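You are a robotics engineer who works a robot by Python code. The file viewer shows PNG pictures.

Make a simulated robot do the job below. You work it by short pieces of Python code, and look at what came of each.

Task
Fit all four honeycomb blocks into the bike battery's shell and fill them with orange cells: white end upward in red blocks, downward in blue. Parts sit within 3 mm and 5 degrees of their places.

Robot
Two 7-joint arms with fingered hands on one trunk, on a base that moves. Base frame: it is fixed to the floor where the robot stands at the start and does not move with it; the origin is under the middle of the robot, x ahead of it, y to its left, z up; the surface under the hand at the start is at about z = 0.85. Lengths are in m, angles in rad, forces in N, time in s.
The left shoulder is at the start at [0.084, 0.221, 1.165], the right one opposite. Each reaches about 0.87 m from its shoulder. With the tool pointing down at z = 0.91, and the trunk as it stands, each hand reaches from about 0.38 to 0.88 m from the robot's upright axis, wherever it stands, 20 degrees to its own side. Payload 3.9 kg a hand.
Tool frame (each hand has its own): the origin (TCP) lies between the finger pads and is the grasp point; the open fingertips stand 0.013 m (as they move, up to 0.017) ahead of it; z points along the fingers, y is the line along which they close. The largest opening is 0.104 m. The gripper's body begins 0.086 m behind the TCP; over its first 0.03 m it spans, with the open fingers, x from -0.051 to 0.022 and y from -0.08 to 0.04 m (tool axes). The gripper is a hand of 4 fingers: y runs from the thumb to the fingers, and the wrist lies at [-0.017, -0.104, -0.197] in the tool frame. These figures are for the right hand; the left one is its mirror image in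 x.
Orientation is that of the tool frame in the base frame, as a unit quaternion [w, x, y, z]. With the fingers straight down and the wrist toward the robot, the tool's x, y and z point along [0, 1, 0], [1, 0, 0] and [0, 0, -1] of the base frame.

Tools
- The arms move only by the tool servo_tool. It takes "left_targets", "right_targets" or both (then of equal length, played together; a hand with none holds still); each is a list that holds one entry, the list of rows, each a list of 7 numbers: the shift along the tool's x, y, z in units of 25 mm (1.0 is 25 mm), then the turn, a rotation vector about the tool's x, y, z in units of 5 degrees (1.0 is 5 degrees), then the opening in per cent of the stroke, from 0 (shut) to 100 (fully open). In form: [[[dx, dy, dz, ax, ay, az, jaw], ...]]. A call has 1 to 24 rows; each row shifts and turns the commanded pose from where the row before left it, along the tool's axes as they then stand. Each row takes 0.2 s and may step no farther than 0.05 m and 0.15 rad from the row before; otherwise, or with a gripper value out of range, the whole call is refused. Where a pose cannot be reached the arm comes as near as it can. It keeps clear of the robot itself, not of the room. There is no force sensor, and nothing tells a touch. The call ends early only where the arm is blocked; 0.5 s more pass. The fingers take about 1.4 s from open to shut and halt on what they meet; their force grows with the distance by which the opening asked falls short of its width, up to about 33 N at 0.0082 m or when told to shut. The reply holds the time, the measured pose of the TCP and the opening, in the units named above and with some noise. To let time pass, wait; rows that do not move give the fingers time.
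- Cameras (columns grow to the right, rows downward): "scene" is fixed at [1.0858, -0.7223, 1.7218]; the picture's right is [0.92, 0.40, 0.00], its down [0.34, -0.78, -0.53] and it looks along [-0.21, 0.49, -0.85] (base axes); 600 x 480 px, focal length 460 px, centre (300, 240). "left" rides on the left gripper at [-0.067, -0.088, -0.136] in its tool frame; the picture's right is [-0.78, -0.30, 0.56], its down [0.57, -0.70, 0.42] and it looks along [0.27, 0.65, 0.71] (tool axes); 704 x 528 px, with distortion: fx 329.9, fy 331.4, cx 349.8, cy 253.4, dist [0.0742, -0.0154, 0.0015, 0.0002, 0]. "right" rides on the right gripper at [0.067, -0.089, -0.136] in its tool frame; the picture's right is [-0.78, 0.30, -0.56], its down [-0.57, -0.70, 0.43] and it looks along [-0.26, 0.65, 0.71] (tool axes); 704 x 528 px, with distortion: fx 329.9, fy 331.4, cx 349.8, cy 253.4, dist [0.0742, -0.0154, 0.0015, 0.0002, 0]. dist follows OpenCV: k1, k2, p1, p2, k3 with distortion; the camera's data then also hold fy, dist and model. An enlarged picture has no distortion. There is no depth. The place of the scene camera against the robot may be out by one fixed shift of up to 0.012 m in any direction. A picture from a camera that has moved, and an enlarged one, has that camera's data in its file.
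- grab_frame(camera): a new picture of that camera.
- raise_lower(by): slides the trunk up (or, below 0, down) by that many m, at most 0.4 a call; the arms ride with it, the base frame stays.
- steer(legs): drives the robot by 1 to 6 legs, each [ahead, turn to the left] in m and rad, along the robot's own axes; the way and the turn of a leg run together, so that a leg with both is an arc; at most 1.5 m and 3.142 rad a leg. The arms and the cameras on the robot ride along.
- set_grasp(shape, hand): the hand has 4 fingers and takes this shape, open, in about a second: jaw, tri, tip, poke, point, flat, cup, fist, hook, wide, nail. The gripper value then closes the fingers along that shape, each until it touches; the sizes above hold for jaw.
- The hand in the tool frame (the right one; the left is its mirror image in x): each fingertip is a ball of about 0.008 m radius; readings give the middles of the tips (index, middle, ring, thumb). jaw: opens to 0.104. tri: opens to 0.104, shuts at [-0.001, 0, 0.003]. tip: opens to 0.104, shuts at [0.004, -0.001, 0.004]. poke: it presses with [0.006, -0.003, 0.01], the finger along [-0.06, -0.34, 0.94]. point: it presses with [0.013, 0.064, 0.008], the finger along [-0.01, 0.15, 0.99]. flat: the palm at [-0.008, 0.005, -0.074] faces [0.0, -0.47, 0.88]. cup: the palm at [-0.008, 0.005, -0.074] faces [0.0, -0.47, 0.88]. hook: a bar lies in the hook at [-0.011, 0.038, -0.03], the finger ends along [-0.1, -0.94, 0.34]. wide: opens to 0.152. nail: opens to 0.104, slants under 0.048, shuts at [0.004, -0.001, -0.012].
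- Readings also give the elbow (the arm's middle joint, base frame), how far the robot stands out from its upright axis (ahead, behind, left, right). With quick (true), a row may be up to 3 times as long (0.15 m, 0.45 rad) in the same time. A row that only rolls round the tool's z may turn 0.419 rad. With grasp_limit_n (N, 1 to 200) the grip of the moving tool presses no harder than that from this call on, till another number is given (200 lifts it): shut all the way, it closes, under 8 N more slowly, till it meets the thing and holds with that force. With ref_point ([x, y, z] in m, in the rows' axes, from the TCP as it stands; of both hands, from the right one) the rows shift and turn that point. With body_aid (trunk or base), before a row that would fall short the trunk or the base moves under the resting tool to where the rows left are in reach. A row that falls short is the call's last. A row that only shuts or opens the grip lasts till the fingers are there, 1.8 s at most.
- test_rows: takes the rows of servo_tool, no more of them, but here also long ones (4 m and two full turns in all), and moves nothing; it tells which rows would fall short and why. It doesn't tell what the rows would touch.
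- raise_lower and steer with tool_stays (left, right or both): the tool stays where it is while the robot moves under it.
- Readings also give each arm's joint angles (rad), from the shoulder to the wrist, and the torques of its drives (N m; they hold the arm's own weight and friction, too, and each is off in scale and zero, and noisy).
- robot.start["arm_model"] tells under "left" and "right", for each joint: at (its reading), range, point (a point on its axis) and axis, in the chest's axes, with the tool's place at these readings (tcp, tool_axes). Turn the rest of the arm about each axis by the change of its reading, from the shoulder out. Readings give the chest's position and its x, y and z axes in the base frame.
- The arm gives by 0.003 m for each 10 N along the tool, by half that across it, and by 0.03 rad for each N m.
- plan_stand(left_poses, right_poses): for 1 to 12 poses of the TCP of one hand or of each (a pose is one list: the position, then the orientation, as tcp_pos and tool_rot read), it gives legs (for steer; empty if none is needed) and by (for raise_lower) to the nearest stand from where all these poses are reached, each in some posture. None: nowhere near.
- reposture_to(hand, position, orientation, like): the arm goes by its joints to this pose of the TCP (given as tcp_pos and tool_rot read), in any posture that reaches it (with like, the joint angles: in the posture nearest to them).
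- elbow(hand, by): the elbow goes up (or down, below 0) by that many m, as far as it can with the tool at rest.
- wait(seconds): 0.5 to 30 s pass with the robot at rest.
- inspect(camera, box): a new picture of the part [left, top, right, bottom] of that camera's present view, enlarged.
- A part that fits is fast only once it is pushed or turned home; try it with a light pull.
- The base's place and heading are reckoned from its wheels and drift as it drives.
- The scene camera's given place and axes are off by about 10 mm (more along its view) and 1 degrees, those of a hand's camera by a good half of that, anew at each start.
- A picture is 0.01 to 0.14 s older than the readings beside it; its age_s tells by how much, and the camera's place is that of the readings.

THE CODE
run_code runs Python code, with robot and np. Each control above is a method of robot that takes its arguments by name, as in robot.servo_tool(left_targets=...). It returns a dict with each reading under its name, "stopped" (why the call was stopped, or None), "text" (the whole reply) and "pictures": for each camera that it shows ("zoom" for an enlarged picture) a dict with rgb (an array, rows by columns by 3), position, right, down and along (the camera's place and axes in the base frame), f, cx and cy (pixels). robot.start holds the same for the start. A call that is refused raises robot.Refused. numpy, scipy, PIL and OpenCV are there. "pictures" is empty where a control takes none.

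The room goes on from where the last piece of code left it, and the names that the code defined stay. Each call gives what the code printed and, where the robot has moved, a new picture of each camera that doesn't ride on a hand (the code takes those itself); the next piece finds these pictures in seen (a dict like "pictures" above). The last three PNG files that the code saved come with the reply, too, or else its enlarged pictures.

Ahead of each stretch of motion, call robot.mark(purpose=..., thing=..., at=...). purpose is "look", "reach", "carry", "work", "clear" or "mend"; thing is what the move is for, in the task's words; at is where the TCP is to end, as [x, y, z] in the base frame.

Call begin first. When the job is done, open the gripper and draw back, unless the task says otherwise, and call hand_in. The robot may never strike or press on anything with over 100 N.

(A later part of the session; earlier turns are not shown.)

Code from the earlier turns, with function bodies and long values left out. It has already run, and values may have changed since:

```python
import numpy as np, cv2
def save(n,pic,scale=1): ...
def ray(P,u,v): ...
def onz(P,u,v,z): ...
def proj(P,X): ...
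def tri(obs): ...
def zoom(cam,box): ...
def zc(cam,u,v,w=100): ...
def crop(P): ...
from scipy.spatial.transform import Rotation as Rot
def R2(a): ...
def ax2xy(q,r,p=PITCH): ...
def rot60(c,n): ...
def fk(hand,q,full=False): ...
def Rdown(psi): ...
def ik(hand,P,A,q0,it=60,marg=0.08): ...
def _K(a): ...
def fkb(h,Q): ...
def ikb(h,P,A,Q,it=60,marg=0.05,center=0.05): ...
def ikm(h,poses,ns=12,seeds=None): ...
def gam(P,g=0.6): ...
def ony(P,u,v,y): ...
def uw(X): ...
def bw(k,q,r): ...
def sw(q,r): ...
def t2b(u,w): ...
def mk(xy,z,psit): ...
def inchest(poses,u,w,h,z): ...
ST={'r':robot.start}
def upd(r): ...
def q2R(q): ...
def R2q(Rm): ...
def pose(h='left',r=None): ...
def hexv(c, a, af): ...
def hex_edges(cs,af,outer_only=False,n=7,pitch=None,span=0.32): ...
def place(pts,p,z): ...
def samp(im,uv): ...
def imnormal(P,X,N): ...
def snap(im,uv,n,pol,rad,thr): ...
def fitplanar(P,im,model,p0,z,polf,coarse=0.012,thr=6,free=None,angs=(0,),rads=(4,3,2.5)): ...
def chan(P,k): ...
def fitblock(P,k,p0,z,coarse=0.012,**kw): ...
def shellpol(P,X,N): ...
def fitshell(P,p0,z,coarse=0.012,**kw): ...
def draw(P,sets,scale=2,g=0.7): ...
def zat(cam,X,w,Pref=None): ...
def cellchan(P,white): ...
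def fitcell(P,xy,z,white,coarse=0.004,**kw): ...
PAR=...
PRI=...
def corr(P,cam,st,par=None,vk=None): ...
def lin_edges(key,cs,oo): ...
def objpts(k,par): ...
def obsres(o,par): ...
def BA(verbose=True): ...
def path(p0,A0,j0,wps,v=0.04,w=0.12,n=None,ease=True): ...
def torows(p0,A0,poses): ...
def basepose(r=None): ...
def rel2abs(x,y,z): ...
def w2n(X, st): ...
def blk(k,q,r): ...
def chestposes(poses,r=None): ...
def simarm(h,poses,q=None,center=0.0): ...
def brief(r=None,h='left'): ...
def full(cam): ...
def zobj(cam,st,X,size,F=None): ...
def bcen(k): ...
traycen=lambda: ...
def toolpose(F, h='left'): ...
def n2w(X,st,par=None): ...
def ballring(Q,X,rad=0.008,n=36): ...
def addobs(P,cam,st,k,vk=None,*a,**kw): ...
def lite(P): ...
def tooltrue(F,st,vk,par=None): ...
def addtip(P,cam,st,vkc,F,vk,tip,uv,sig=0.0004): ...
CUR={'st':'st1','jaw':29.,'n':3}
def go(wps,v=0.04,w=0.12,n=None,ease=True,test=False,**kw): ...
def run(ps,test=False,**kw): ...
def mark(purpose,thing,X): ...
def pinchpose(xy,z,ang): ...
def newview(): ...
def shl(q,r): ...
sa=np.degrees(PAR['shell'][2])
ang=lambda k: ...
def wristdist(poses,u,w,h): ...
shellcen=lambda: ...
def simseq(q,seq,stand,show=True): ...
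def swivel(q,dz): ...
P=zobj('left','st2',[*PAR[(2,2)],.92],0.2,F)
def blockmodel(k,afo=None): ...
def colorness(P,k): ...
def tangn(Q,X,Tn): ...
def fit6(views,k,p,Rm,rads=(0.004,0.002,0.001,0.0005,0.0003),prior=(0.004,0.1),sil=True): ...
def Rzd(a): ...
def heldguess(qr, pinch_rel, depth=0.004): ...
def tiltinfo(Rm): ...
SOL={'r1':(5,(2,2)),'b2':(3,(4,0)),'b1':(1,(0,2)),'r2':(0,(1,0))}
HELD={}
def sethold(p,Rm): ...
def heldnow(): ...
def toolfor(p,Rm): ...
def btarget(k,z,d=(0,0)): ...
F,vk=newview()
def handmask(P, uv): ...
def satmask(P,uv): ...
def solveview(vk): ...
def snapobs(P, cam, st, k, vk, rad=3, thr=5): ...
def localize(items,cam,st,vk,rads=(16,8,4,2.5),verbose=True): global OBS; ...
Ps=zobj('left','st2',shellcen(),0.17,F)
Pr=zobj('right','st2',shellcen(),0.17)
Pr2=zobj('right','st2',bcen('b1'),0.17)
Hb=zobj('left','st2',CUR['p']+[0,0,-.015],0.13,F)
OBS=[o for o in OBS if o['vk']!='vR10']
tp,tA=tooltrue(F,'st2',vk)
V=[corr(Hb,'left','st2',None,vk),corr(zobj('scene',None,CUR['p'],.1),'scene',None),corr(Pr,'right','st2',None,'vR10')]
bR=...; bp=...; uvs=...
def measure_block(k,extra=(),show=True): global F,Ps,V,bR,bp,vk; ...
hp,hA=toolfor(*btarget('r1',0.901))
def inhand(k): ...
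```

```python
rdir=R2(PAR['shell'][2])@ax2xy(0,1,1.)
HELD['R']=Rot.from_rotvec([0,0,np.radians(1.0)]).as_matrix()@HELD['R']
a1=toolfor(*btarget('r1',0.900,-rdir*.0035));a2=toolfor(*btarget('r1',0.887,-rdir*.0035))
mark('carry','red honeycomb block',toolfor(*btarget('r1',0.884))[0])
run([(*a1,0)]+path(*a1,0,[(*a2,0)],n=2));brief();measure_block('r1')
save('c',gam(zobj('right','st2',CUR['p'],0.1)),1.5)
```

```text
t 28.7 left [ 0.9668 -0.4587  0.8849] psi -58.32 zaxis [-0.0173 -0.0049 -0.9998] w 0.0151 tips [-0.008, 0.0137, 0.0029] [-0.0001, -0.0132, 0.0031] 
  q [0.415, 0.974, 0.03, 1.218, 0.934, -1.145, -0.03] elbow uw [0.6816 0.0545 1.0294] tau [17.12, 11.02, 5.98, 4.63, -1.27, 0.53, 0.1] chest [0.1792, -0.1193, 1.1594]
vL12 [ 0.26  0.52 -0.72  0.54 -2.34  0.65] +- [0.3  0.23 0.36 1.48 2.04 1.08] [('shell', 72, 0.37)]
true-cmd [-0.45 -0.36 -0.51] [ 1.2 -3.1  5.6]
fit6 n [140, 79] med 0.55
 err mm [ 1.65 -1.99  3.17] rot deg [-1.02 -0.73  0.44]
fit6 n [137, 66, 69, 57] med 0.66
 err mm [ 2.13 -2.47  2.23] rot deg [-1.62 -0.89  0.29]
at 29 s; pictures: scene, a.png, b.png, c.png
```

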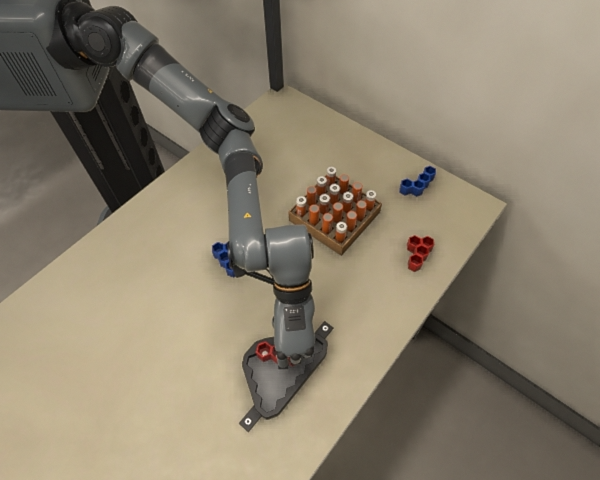

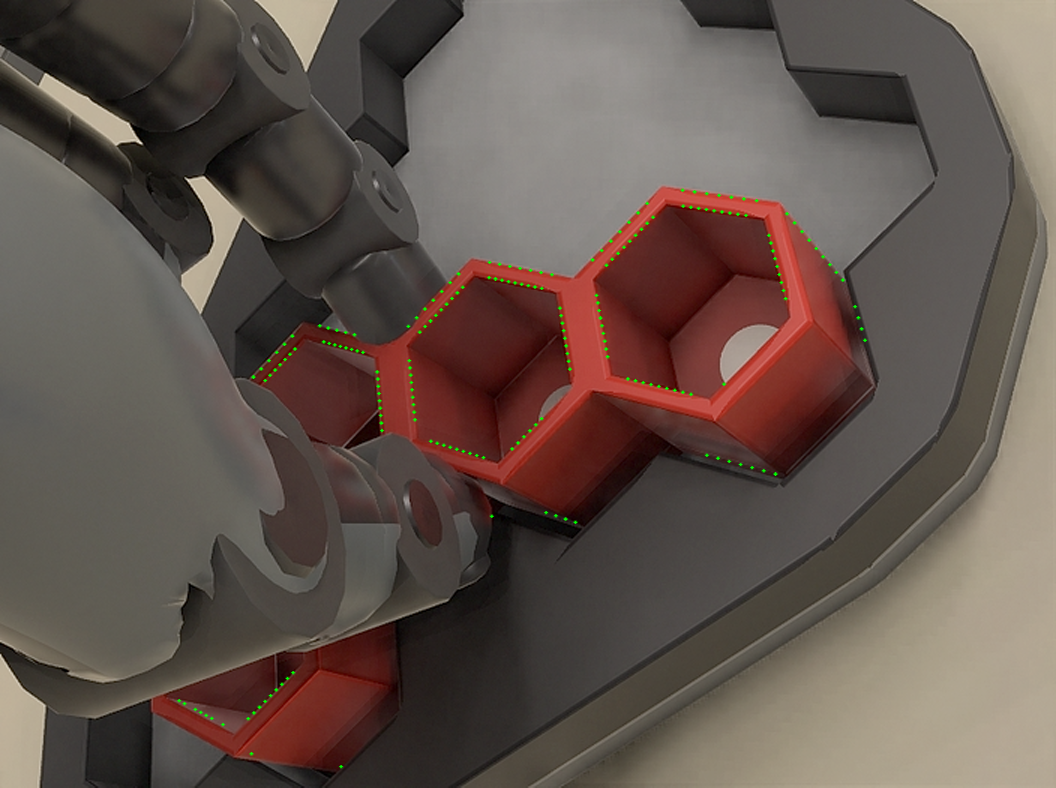

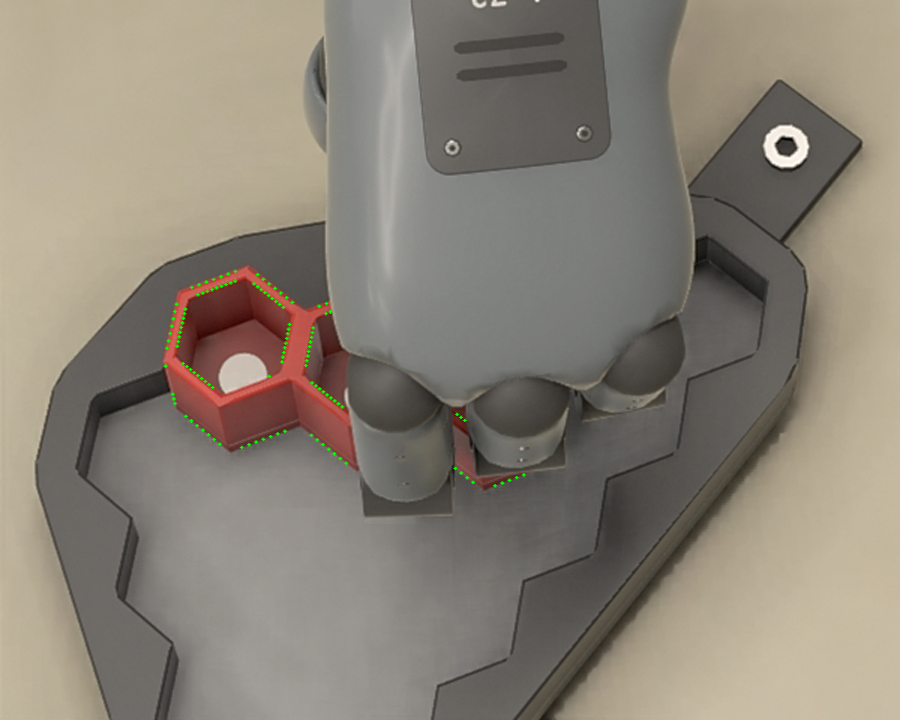

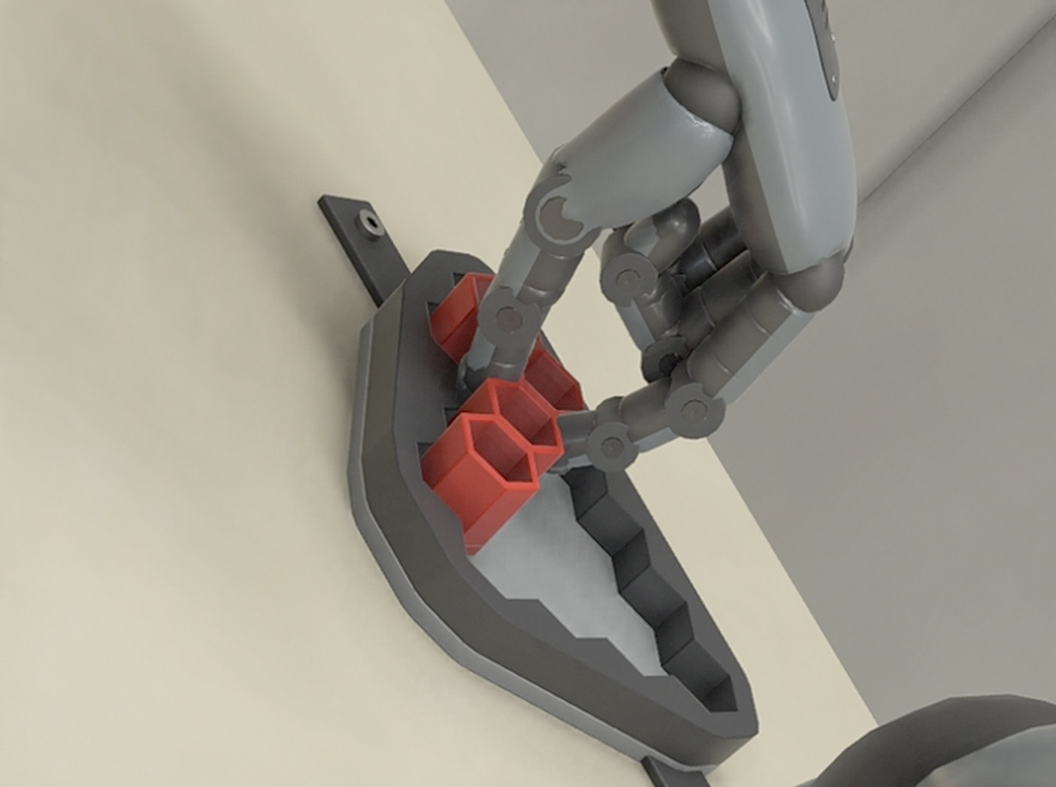

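```python
a3=toolfor(*btarget('r1',0.8855,rdir*.0008));a4=toolfor(*btarget('r1',0.8838,rdir*.0008))
run([(*a3,0),(*a4,0)]);brief()
mark('clear','red honeycomb block',a4[0]+[0,0,.06])
run([(*a4,25)]);brief()
up=a4[0]+[0,0,.03]
gp,gA=pinchpose(blk('b2',1,-.5),PAR['zb'][0]-0.0035,ang('b2')+150)
go([(up,a4[1],25),(up+[0.01,0.03,.045],Rdown(-48),25)],v=0.03);brief()
S=zobj('scene',None,shellcen(),.1);save('a',gam(S),1.5);save('b',gam(full('left')),1.5)
```

```text
t 29.2 left [ 0.9635 -0.455   0.8826] psi -58.7 zaxis [-0.035   0.0213 -0.9992] w 0.0152 tips [-0.008, 0.0137, 0.0029] [-0.0001, -0.0132, 0.0031] 
  q [0.426, 0.979, 0.023, 1.208, 0.944, -1.173, -0.038] elbow uw [0.6811 0.0575 1.0303] tau [16.25, 11.65, 5.24, 3.23, -1.33, 0.21, 0.01] chest [0.1792, -0.1196, 1.1594]
t 30.7 left [ 0.9646 -0.4541  0.8824] psi -58.56 zaxis [-0.0376  0.0227 -0.999 ] w 0.0237 tips [-0.009, 0.0197, 0.005] [0.0005, -0.0206, 0.0028] 
  q [0.426, 0.979, 0.021, 1.206, 0.944, -1.176, -0.037] elbow uw [0.6811 0.0575 1.0303] tau [17.96, 11.17, 5.43, 4.06, -1.14, 0.5, 0.09] chest [0.1791, -0.1193, 1.1593]
t 32.1 left [ 0.9729 -0.4245  0.956 ] psi -47.08 zaxis [-0.0008 -0.0089 -1.    ] w 0.0232 tips [-0.009, 0.0197, 0.005] [0.0005, -0.0206, 0.0028] 
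  q [0.342, 1.059, 0.129, 1.396, 0.85, -1.281, 0.227] elbow uw [0.6842 0.0839 1.0422] tau [16.72, 12.04, 6.1, 3.93, -1.32, 0.38, 0.08] chest [0.179, -0.1191, 1.1593]
at 32 s; pictures: scene, a.png, b.png
```

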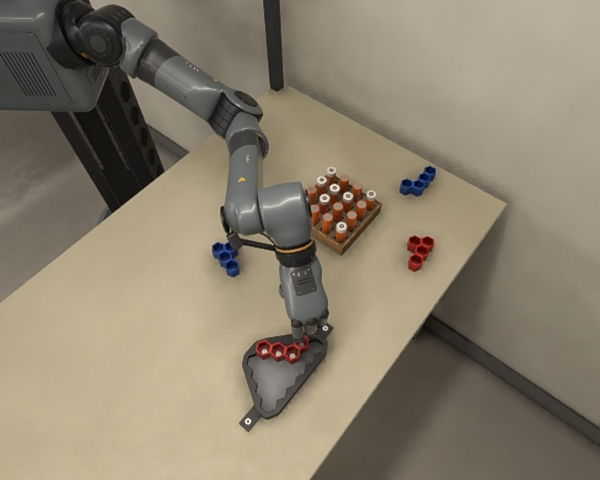

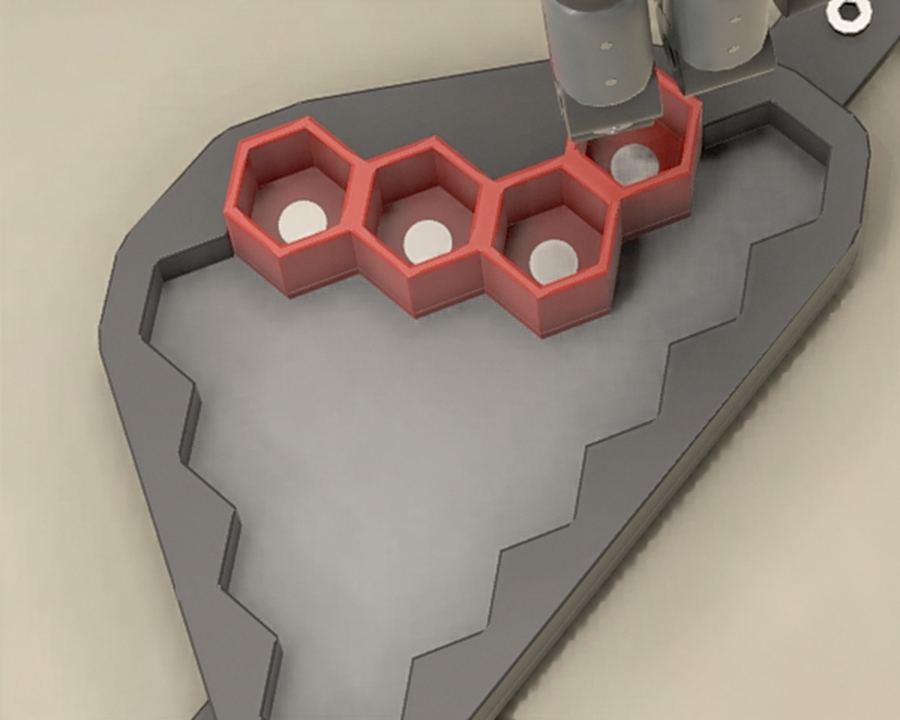

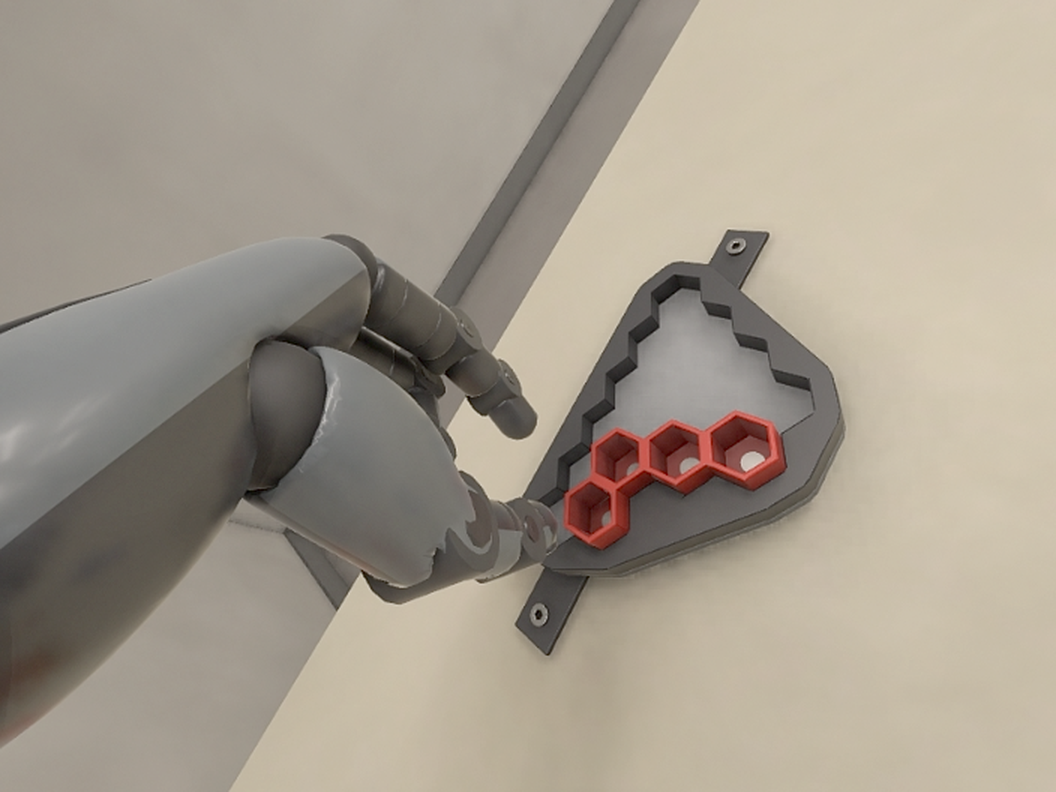

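```python
PAR['zb2']=np.array([0.884])
def addshellblock(k):
    p,Rm=btarget(k,0);PAR[k+'S']=np.array([p[0],p[1],np.arctan2(Rm[1,0],Rm[0,0])])
def report():
    for k in SOL:
        if k+'S' in PAR:
            p,Rm=btarget(k,0);print(k,'offset mm',np.round((PAR[k+'S'][:2]-p[:2])*1e3,2),'deg',round(np.degrees((PAR[k+'S'][2]-np.arctan2(Rm[1,0],Rm[0,0])+np.pi)%(2*np.pi)-np.pi),2))
addshellblock('r1');addobs(S,'scene',None,'r1S')
F,vk=newview();Ps=zobj('left','st2',shellcen(),0.17,F);addobs(Ps,'left','st2','r1S',vk,.005);addobs(Ps,'left','st2','shell',vk,.005)
Pr=zobj('right','st2',shellcen(),0.17);addobs(Pr,'right','st2','r1S','vR13',.005);addobs(Pr,'right','st2','shell','vR13',.005);addobs(zobj('right','st2',bcen('b1'),0.17),'right','st2','b1','vR13',.005)
BA(False);report();print(PAR['zb2'],PAR['zs'],PAR['zb'],PAR['afs'])
tp,tA=tooltrue(F,'st2',vk);print('true-cmd',np.round((tp-CUR['p'])*1e3,2));CUR['p'],CUR['A']=tp,tA
PANG=13.;PINCH=np.array([-0.0045,0,0.0035])
gp,gA=pinchpose(blk('b2',1,-.5),PAR['zb'][0]-0.0035,ang('b2')+150)
wps=[(np.array([1.02,-0.2,0.985]),Rdown(5),25),(gp+[-.005,-.03,.07],Rdown(52),26.5),(gp+[0,0,.02],gA,26.5)]
ps=go(wps,v=0.042,w=0.135,test=True)
simarm('left',[(w2n(p,'st2'),A) for p,A,j in ps][::1]);
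```

```text
scene r1S d mm [-0.13  0.39] [0.2553 0.0222 0.027 ] frac 0.79 rms 0.24 
left r1S d mm [ 0.77 -0.83] [0.2541 0.0221 0.0272] frac 0.93 rms 0.28 
left shell d mm [ 0.46 -1.12] [1.3015 0.0272 0.027 ] frac 0.67 rms 0.39 
right r1S d mm [2.99 0.44] [0.2533 0.0216 0.0272] frac 1.0 rms 0.31 
right shell d mm [ 0.03 -0.98] [1.2916 0.0269 0.0272] frac 0.48 rms 0.34 
right b1 d mm [0.8  0.09] [2.636  0.0218 0.027 ] frac 1.0 rms 0.21 
r1 offset mm [-0.01  0.33] deg 0.01
[0.8851] [0.8712] [0.879] [0.0273]
true-cmd [ 0.33  0.14 -0.29]
16 every row is in reach
[ 0.29  1.08  0.17  1.43  0.84 -1.31  0.27] 0.0 elbow [ 0.6797 -0.0846  1.0438]
[ 0.2   1.09  0.25  1.49  0.79 -1.34  0.38] 0.0 elbow [ 0.6768 -0.0636  1.0427]
[ 0.12  1.1   0.32  1.53  0.74 -1.38  0.48] 0.0 elbow [ 0.673  -0.0458  1.0415]
[ 0.05  1.1   0.39  1.56  0.7  -1.42  0.57] 0.0 elbow [ 0.6687 -0.031   1.0401]
[-0.01  1.1   0.45  1.58  0.65 -1.46  0.66] 0.0 elbow [ 0.6644 -0.0186  1.0386]
[-0.06  1.09  0.51  1.58  0.6  -1.5   0.73] 0.0 elbow [ 0.6602 -0.0084  1.0371]
[-0.09  1.08  0.56  1.57  0.55 -1.54  0.8 ] 0.0 elbow [ 0.6564 -0.      1.036 ]
[-0.13  1.08  0.6   1.56  0.5  -1.57  0.87] 0.0 elbow [0.6532 0.0068 1.0353]
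[-0.15  1.07  0.64  1.53  0.46 -1.6   0.94] 0.0 elbow [0.6505 0.0125 1.0348]
[-0.17  1.07  0.67  1.48  0.41 -1.63  1.01] 0.0 elbow [0.6485 0.0167 1.0348]
[-0.18  1.07  0.69  1.43  0.37 -1.65  1.08] 0.0 elbow [0.6475 0.0196 1.0354]
[-0.19  1.07  0.71  1.36  0.34 -1.66  1.15] 0.0 elbow [0.6475 0.0209 1.0367]
[-0.19  1.08  0.71  1.28  0.31 -1.67  1.21] 0.0 elbow [0.6485 0.0208 1.0385]
[-0.18  1.08  0.71  1.2   0.29 -1.65  1.27] 0.0 elbow [0.65   0.0193 1.0401]
[-0.17  1.07  0.69  1.12  0.26 -1.61  1.33] 0.0 elbow [0.6486 0.0166 1.0349]
[-0.16  1.06  0.67  1.07  0.26 -1.58  1.35] 0.0 elbow [0.6481 0.0143 1.032 ]
at 32 s; pictures: scene, 189_zoom.png, 191_zoom.png, 193_zoom.png
```

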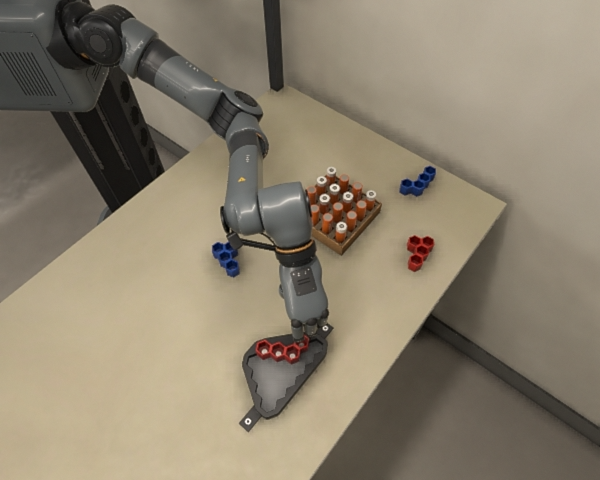

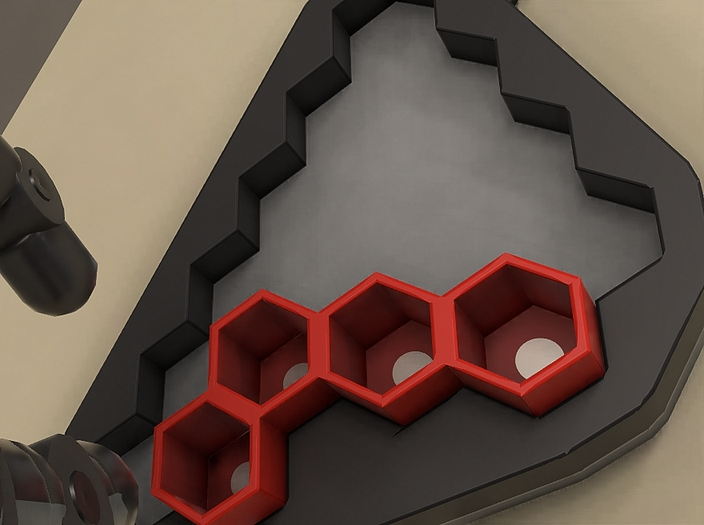

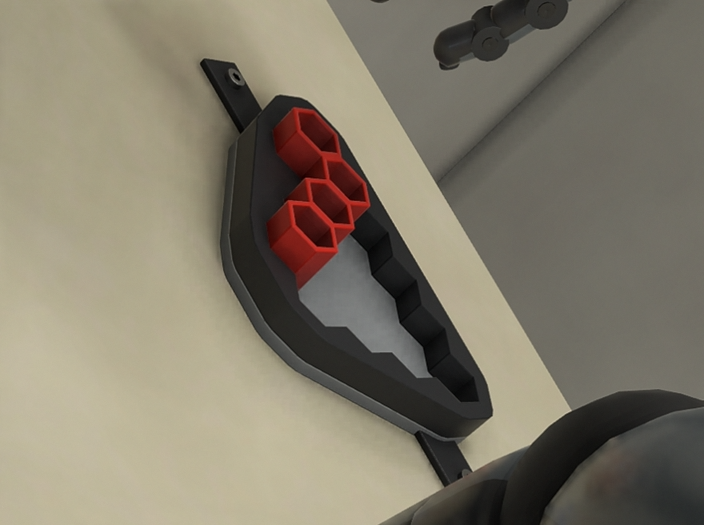

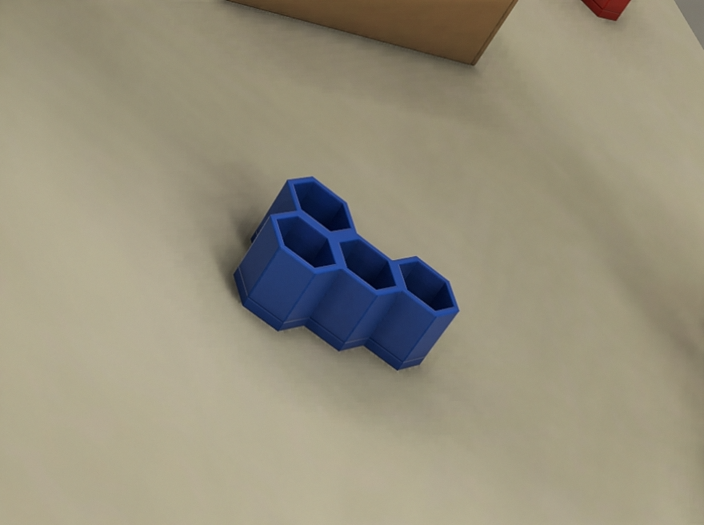

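```python
mark('reach','blue honeycomb block',gp)
run(ps);brief()
def look_at_block(k):
    global F,vk,S,P
    F,vk=newview();st=CUR['st']
    S=zobj('scene',None,bcen(k),.1);p,inf=fitblock(corr(S,'scene',None),k,PAR[k],PAR['zb'][0],0.004);print('scene sees',k,np.round((p[:3]-PAR[k])*1e3,2),round(inf['frac'],2))
    P=zobj('left',st,bcen(k),0.13,F);localize([(P,k)],'left',st,vk,rads=(30,16,8,4,2.5))
    tp,tA=tooltrue(F,st,vk);print('true-cmd',np.round((tp-CUR['p'])*1e3,2),np.round(Rot.from_matrix(tA@CUR['A'].T).as_rotvec()*1e3,1));CUR['p'],CUR['A']=tp,tA
    tips=np.array(ST['r']['left_fingertips']);TW=tp+tips@tA.T;ims=[]
    for Q in (corr(P,'left',st,None,vk),corr(S,'scene',None)):
        ims.append(draw(Q,[(ballring(Q,TW[0]),(0,255,0)),(ballring(Q,TW[3]),(255,0,0)),(proj(Q,objpts(k,PAR)),(255,255,0))],1.7))
    save('a',ims[0]);save('b',ims[1])
look_at_block('b2')
```

```text
t 35.8 left [1.0545 0.0427 0.8972] psi 60.09 zaxis [-0.0079 -0.0062 -0.9999] w 0.0249 tips [-0.009, 0.0222, 0.0062] [0.0001, -0.0221, 0.0031] 
  q [-0.14, 1.065, 0.658, 1.049, 0.258, -1.585, 1.361] elbow uw [0.6239 0.1806 1.0348] tau [4.4, 15.11, 4.65, 4.2, -2.15, 0.12, 0.06] chest [0.178, -0.1192, 1.1578]
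scene sees b2 [-0.08  0.15 -0.82] 0.69
vL14 [-0.07  2.9   0.16  0.33  0.3   1.29] +- [0.27 0.23 0.31 1.43 1.42 1.18] [('b2', 85, 0.43)]
true-cmd [-0.58  0.42 -0.93] [-7.7 12.5  1. ]
at 36 s; pictures: scene, a.png, b.png
```

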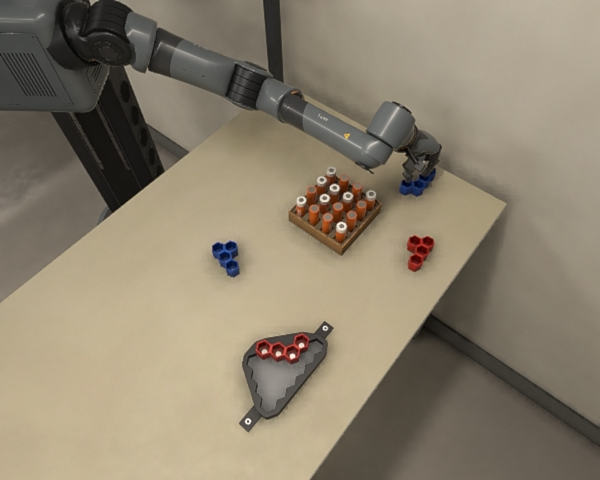

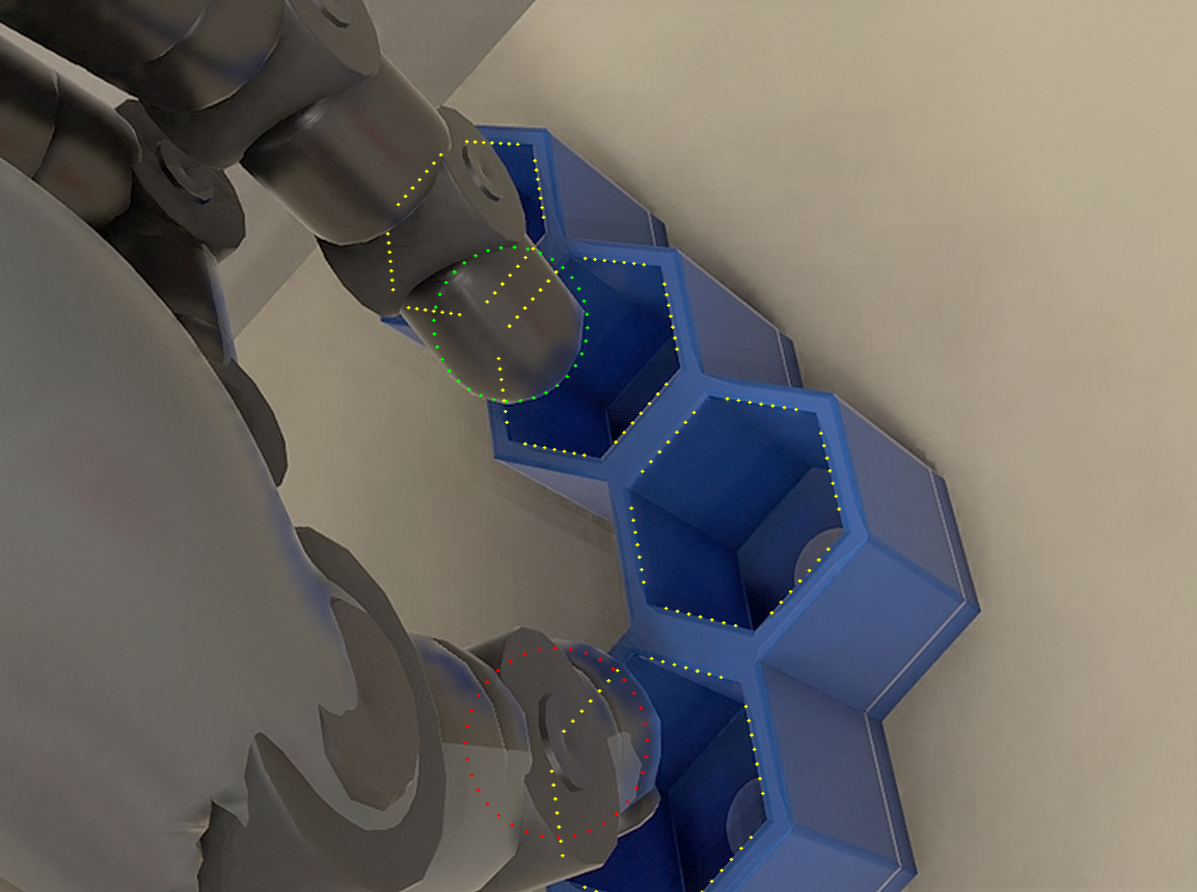

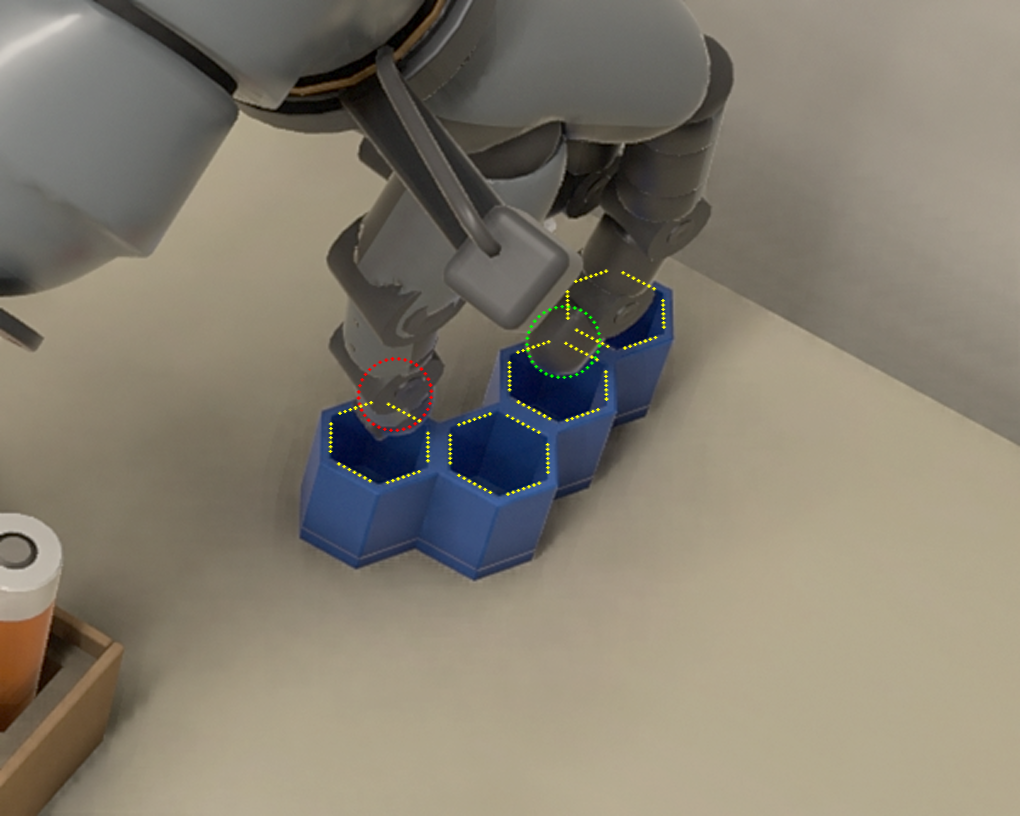

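```python
PINCH=np.array([-0.0048,0.0008,0.0038])
gp,gA=pinchpose(blk('b2',1,-.5),PAR['zb'][0]-0.0038,ang('b2')+150)
run([(gp+[0,0,.016],gA,23.3),(gp+[0,0,.014],gA,23.3),(gp+[0,0,.013],gA,23.3),(gp+[0,0,.006],gA,23.3),(gp,gA,23.3)]);brief()
look_at_block('b2')
```

```text
t 37.2 left [1.0564 0.0407 0.8788] psi 60.23 zaxis [ 0.0049  0.0028 -1.    ] w 0.0226 tips [-0.0077, 0.0188, 0.0051] [0.0002, -0.0207, 0.0028] 
  q [-0.143, 1.033, 0.639, 1.045, 0.236, -1.545, 1.391] elbow uw [0.6182 0.1807 1.0242] tau [4.24, 14.84, 4.9, 4.55, -2.06, 0.09, 0.01] chest [0.1781, -0.1193, 1.1578]
scene sees b2 [-0.14 -0.54 -3.95] 0.54
vL15 [-0.02  2.71 -0.36  0.15  0.13  0.14] +- [0.25 0.38 0.52 1.46 1.45 1.4 ] [('b2', 28, 0.19)]
true-cmd [0.74 0.75 0.14] [ 0.7 -5.7  0.5]
at 37 s; pictures: scene, a.png, b.png
```

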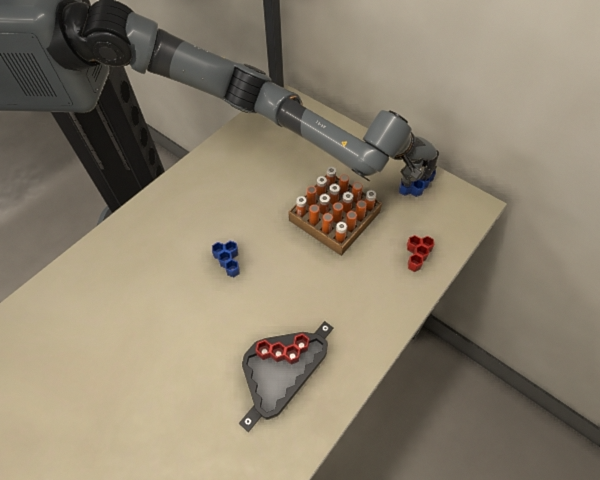

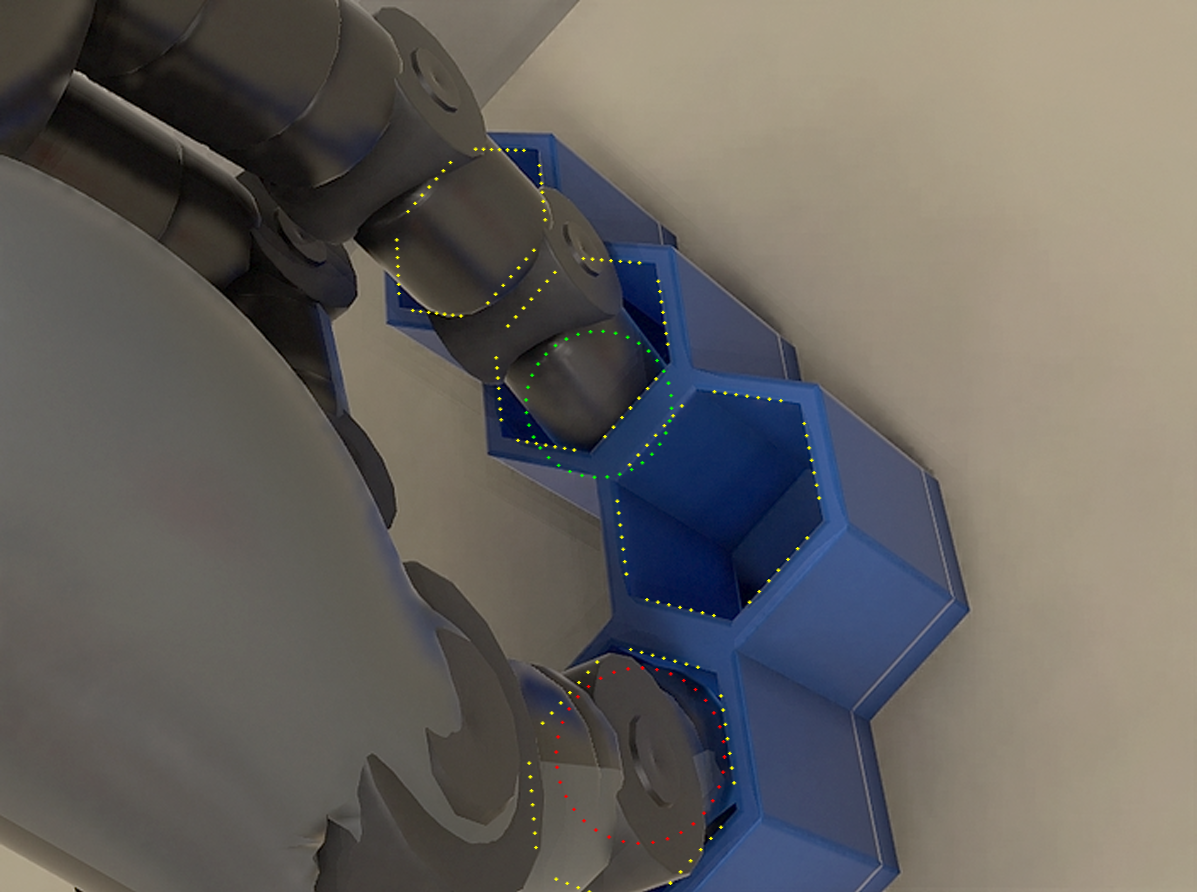

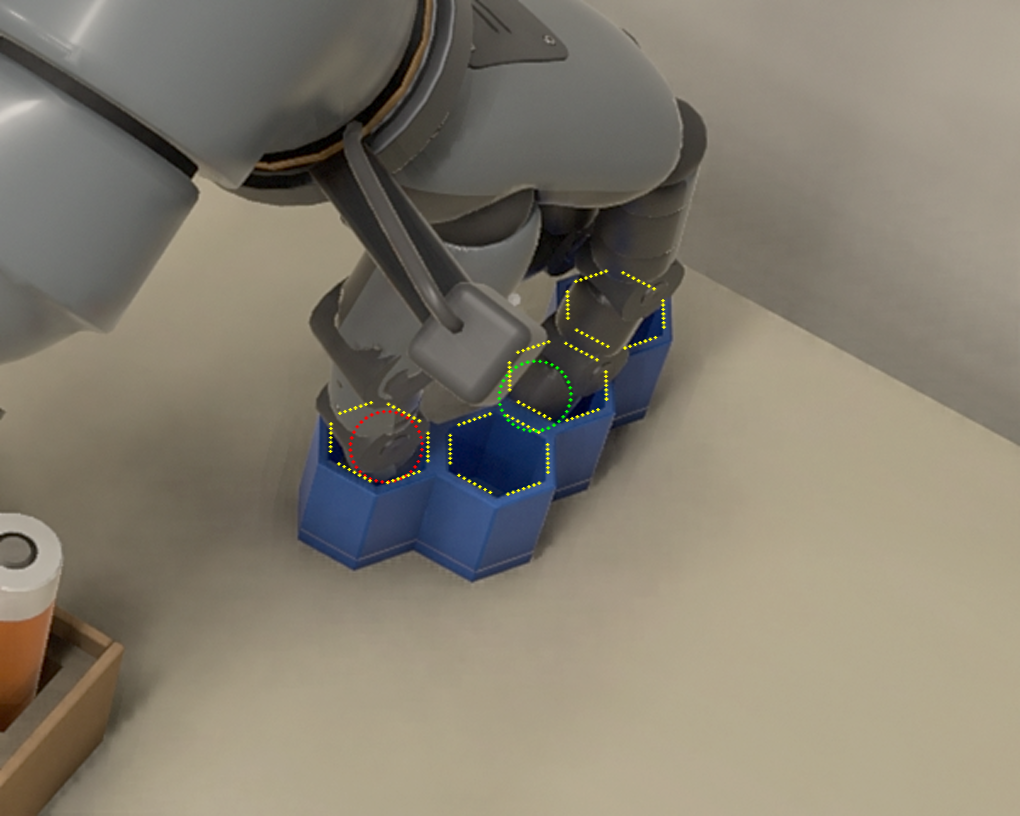

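```python
gp,gA=CUR['p'],CUR['A']
sethold(np.array([*PAR['b2'][:2],PAR['zb'][0]]),Rzd(ang('b2')))
run([(gp,gA,18)],grasp_limit_n=200);brief();inhand('b2')
mark('carry','blue honeycomb block',pinchpose(shl(3,.5),0.881,sa-30)[0])
go([(gp+[0,0,.03],gA,18),(gp+[0.0,-0.035,.11],gA,18)],v=0.035);brief();inhand('b2')
save('a',gam(zobj('left','st2',heldnow()[0],0.13)),1.5)
```

```text
t 37.9 left [1.0565 0.0406 0.8789] psi 60.23 zaxis [ 0.0049  0.0028 -1.    ] w 0.0189 tips [-0.0083, 0.0152, 0.0039] [0.0013, -0.0189, 0.0024] 
  q [-0.143, 1.033, 0.639, 1.045, 0.236, -1.545, 1.391] elbow uw [0.6182 0.1807 1.0242] tau [4.84, 15.18, 5.34, 4.1, -2.17, 0.11, 0.09] chest [0.1782, -0.1193, 1.1578]
fit6 n [90, 76] med 0.29
in hand [-0.87 -1.09 -0.71] [0.44 0.16 2.68] 0.0189 [-0.0083, 0.0152, 0.0039] [0.0013, -0.0189, 0.0024]
t 39.4 left [1.0547 0.0041 0.9876] psi 60.09 zaxis [ 0.0093  0.0037 -0.9999] w 0.0213 tips [-0.0083, 0.0152, 0.0039] [0.0003, -0.0197, 0.0034] 
  q [-0.072, 1.176, 0.654, 1.124, 0.276, -1.766, 1.347] elbow uw [0.6457 0.1777 1.0651] tau [6.8, 15.6, 4.7, 3.57, -2.03, 0.21, 0.04] chest [0.1782, -0.1189, 1.1597]
fit6 n [86, 70] med 0.23
in hand [-0.2  -1.05 -0.19] [ 1.17 -0.34 -0.87] 0.0213 [-0.0083, 0.0152, 0.0039] [0.0003, -0.0197, 0.0034]
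at 39 s; pictures: scene, a.png
```

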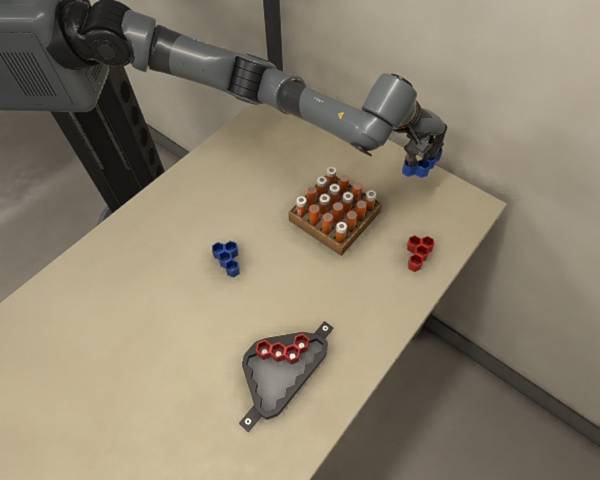

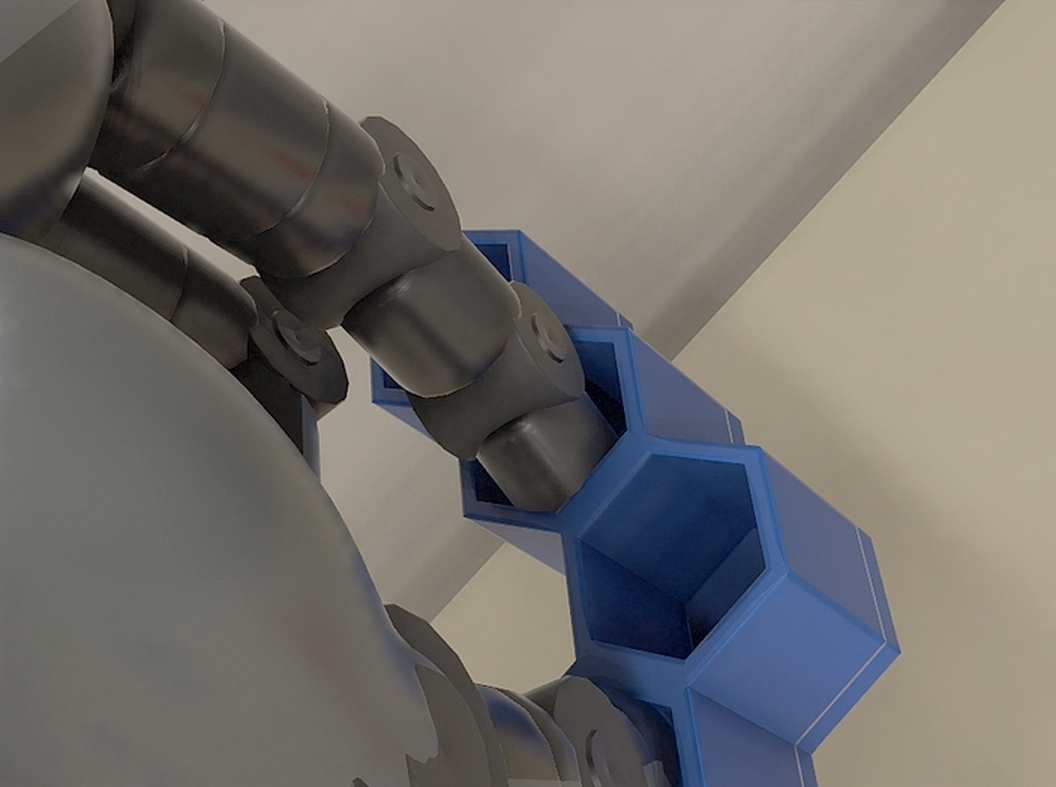

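```python
r=upd(robot.steer(legs=[[0,-0.335]]));brief();print(r['robot x, y, heading'],r['stands out'])
PAR['st3']=PAR['st2'].copy();PRI['st3']=[.03,.03,.05];CUR['st']='st3'
F,vk=newview();FR=full('right');save('a',gam(F),1.5);save('b',gam(FR),1.5)
```

```text
t 41.4 left [ 1.0484 -0.2827  0.9865] psi 41.59 zaxis [ 0.0099 -0.0023 -0.9999] w 0.0196 tips [-0.0083, 0.0152, 0.0039] [-0.0005, -0.0187, 0.003] 
  q [-0.073, 1.175, 0.658, 1.127, 0.274, -1.766, 1.346] elbow uw [0.6982 0.0259 1.0655] tau [6.23, 15.1, 4.94, 3.67, -2.12, 0.12, 0.03] chest [0.1783, -0.1189, 1.1598]
[0.1772, -0.1193, -1.502] [0.586, 0.238, 0.902, 0.474]
at 41 s; pictures: scene, a.png, b.png
```

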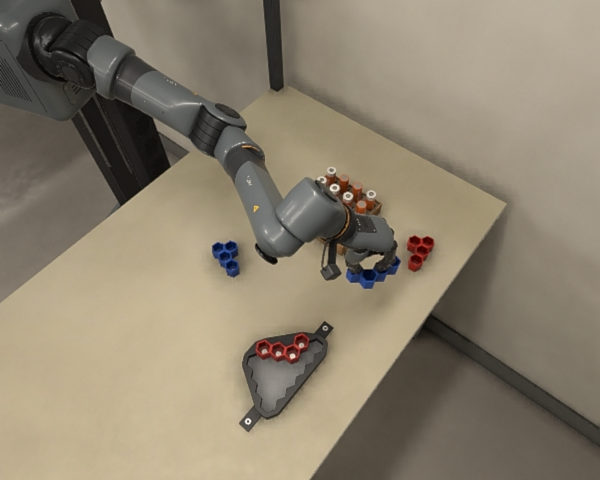

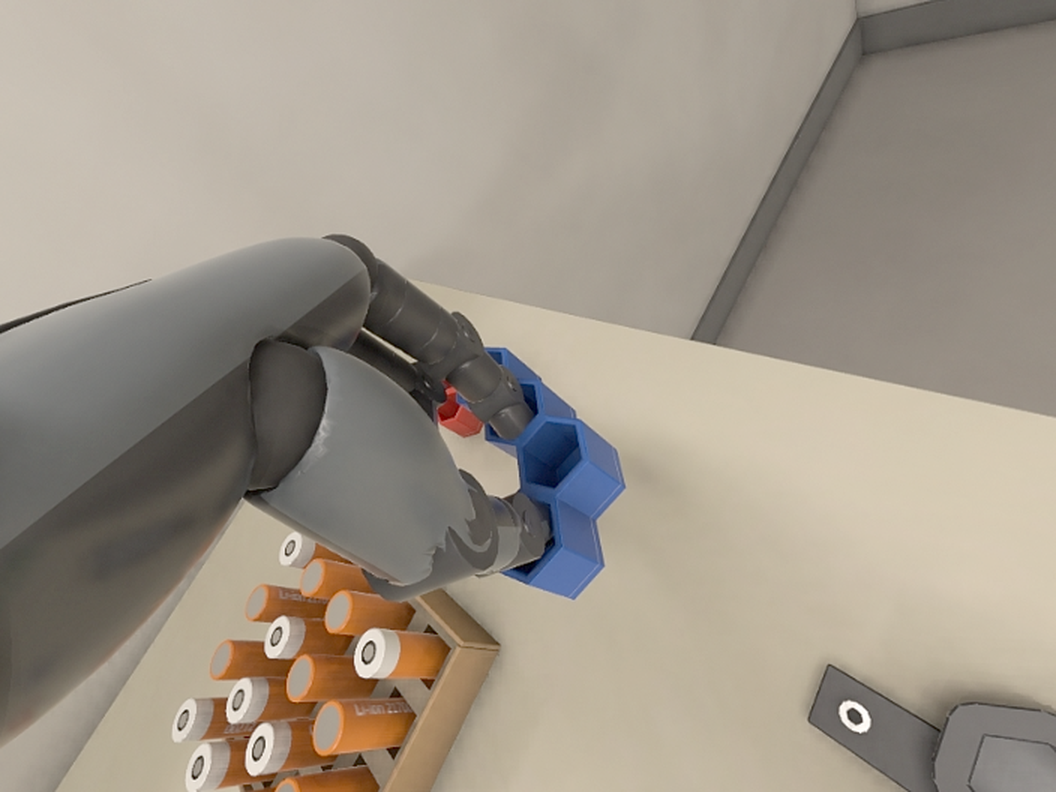

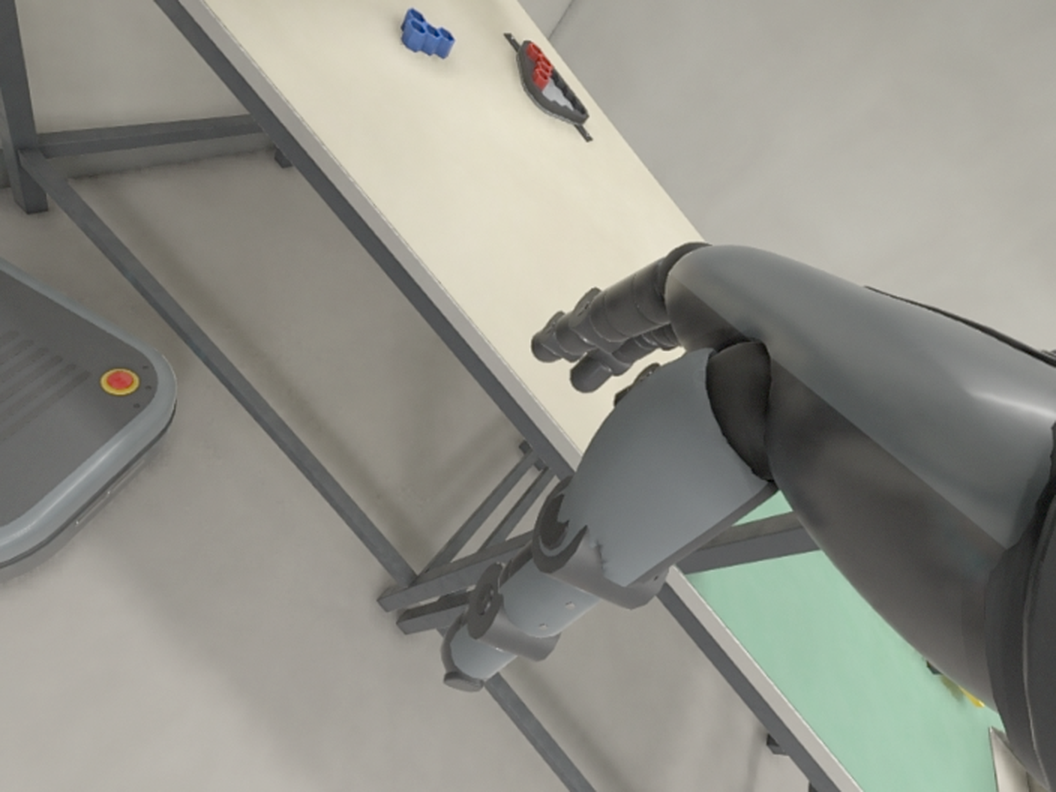

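```python
PAR['st3']=PAR['st2']+[0,-0.004,-0.005]
Pr=zobj('right','st3',shellcen(),0.17,FR);Pr2=zobj('right','st3',bcen('b1'),0.17,FR)
addobs(Pr2,'right','st3','b1','vR16',.01);addobs(Pr,'right','st3','r1S','vR16',.01)
P=zobj('left','st3',[*PAR[(2,2)],.92],0.2,F)
for k in [(3,3),(2,3),(3,2),(2,2),(1,2),(3,1),(2,1),(3,0),(2,0),(1,1)]: addobs(P,'left','st3',k,vk,.008,quiet=k!=(3,3))
BA(False);print(PAR['st3'],PAR[vk]*1e3,PAR['vR16']*1e3)
CUR['p'],CUR['A']=tooltrue(F,'st3',vk)
Hb=zobj('left','st3',heldnow()[0]+[0,0,-.012],0.14,F)
V=[corr(Hb,'left','st3',None,vk),corr(zobj('scene',None,CUR['p'],.1),'scene',None)]
bp,bR=heldnow()
for vv in (V[:1],V):
    bp,bR,uvs=fit6(vv,'b2',bp,bR,rads=(.003,.0015,.001,.0005,.0003));print('in hand',np.round((CUR['A'].T@(bp-CUR['p'])-HELD['p'])*1e3,2),np.round(np.degrees(Rot.from_matrix(CUR['A'].T@bR@HELD['R'].T).as_rotvec()),2))
sethold(bp,bR)
hp,hA=toolfor(*btarget('b2',0.918))
ps=go([(hp+[0.012,0.03,.03],hA,18),(hp,hA,18)],v=0.035,test=True)
save('a',draw(V[0],[(uvs[0],(0,255,0))],1.5));save('b',draw(V[1],[(uvs[1],(0,255,0))],1.5))
```

```text
right b1 d mm [ 3.62 -1.27] [2.6369 0.0218 0.0271] frac 1.0 rms 0.29 
right r1S d mm [ 5.2  -2.34] [0.2498 0.0217 0.0273] frac 1.0 rms 0.29 
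left (3, 3) d mm [ 1.03 -4.03] [0.     0.0051] frac 1.0 rms 0.06 
[-0.0062 -0.0154 -0.0197] [-0.4251 -0.0961  0.3638 -0.0508 -0.1603 -0.442 ] [ 0.4207  0.0851 -0.1901  1.3053  1.3815  0.4953]
fit6 n [99, 74] med 0.32
in hand [-0.53 -0.78  0.35] [ 1.7  -0.17  0.41]
fit6 n [91, 75, 109, 125] med 0.62
in hand [-0.62 -1.01 -0.01] [1.77 0.03 0.34]
8 every row is in reach
at 41 s; pictures: scene, a.png, b.png
```

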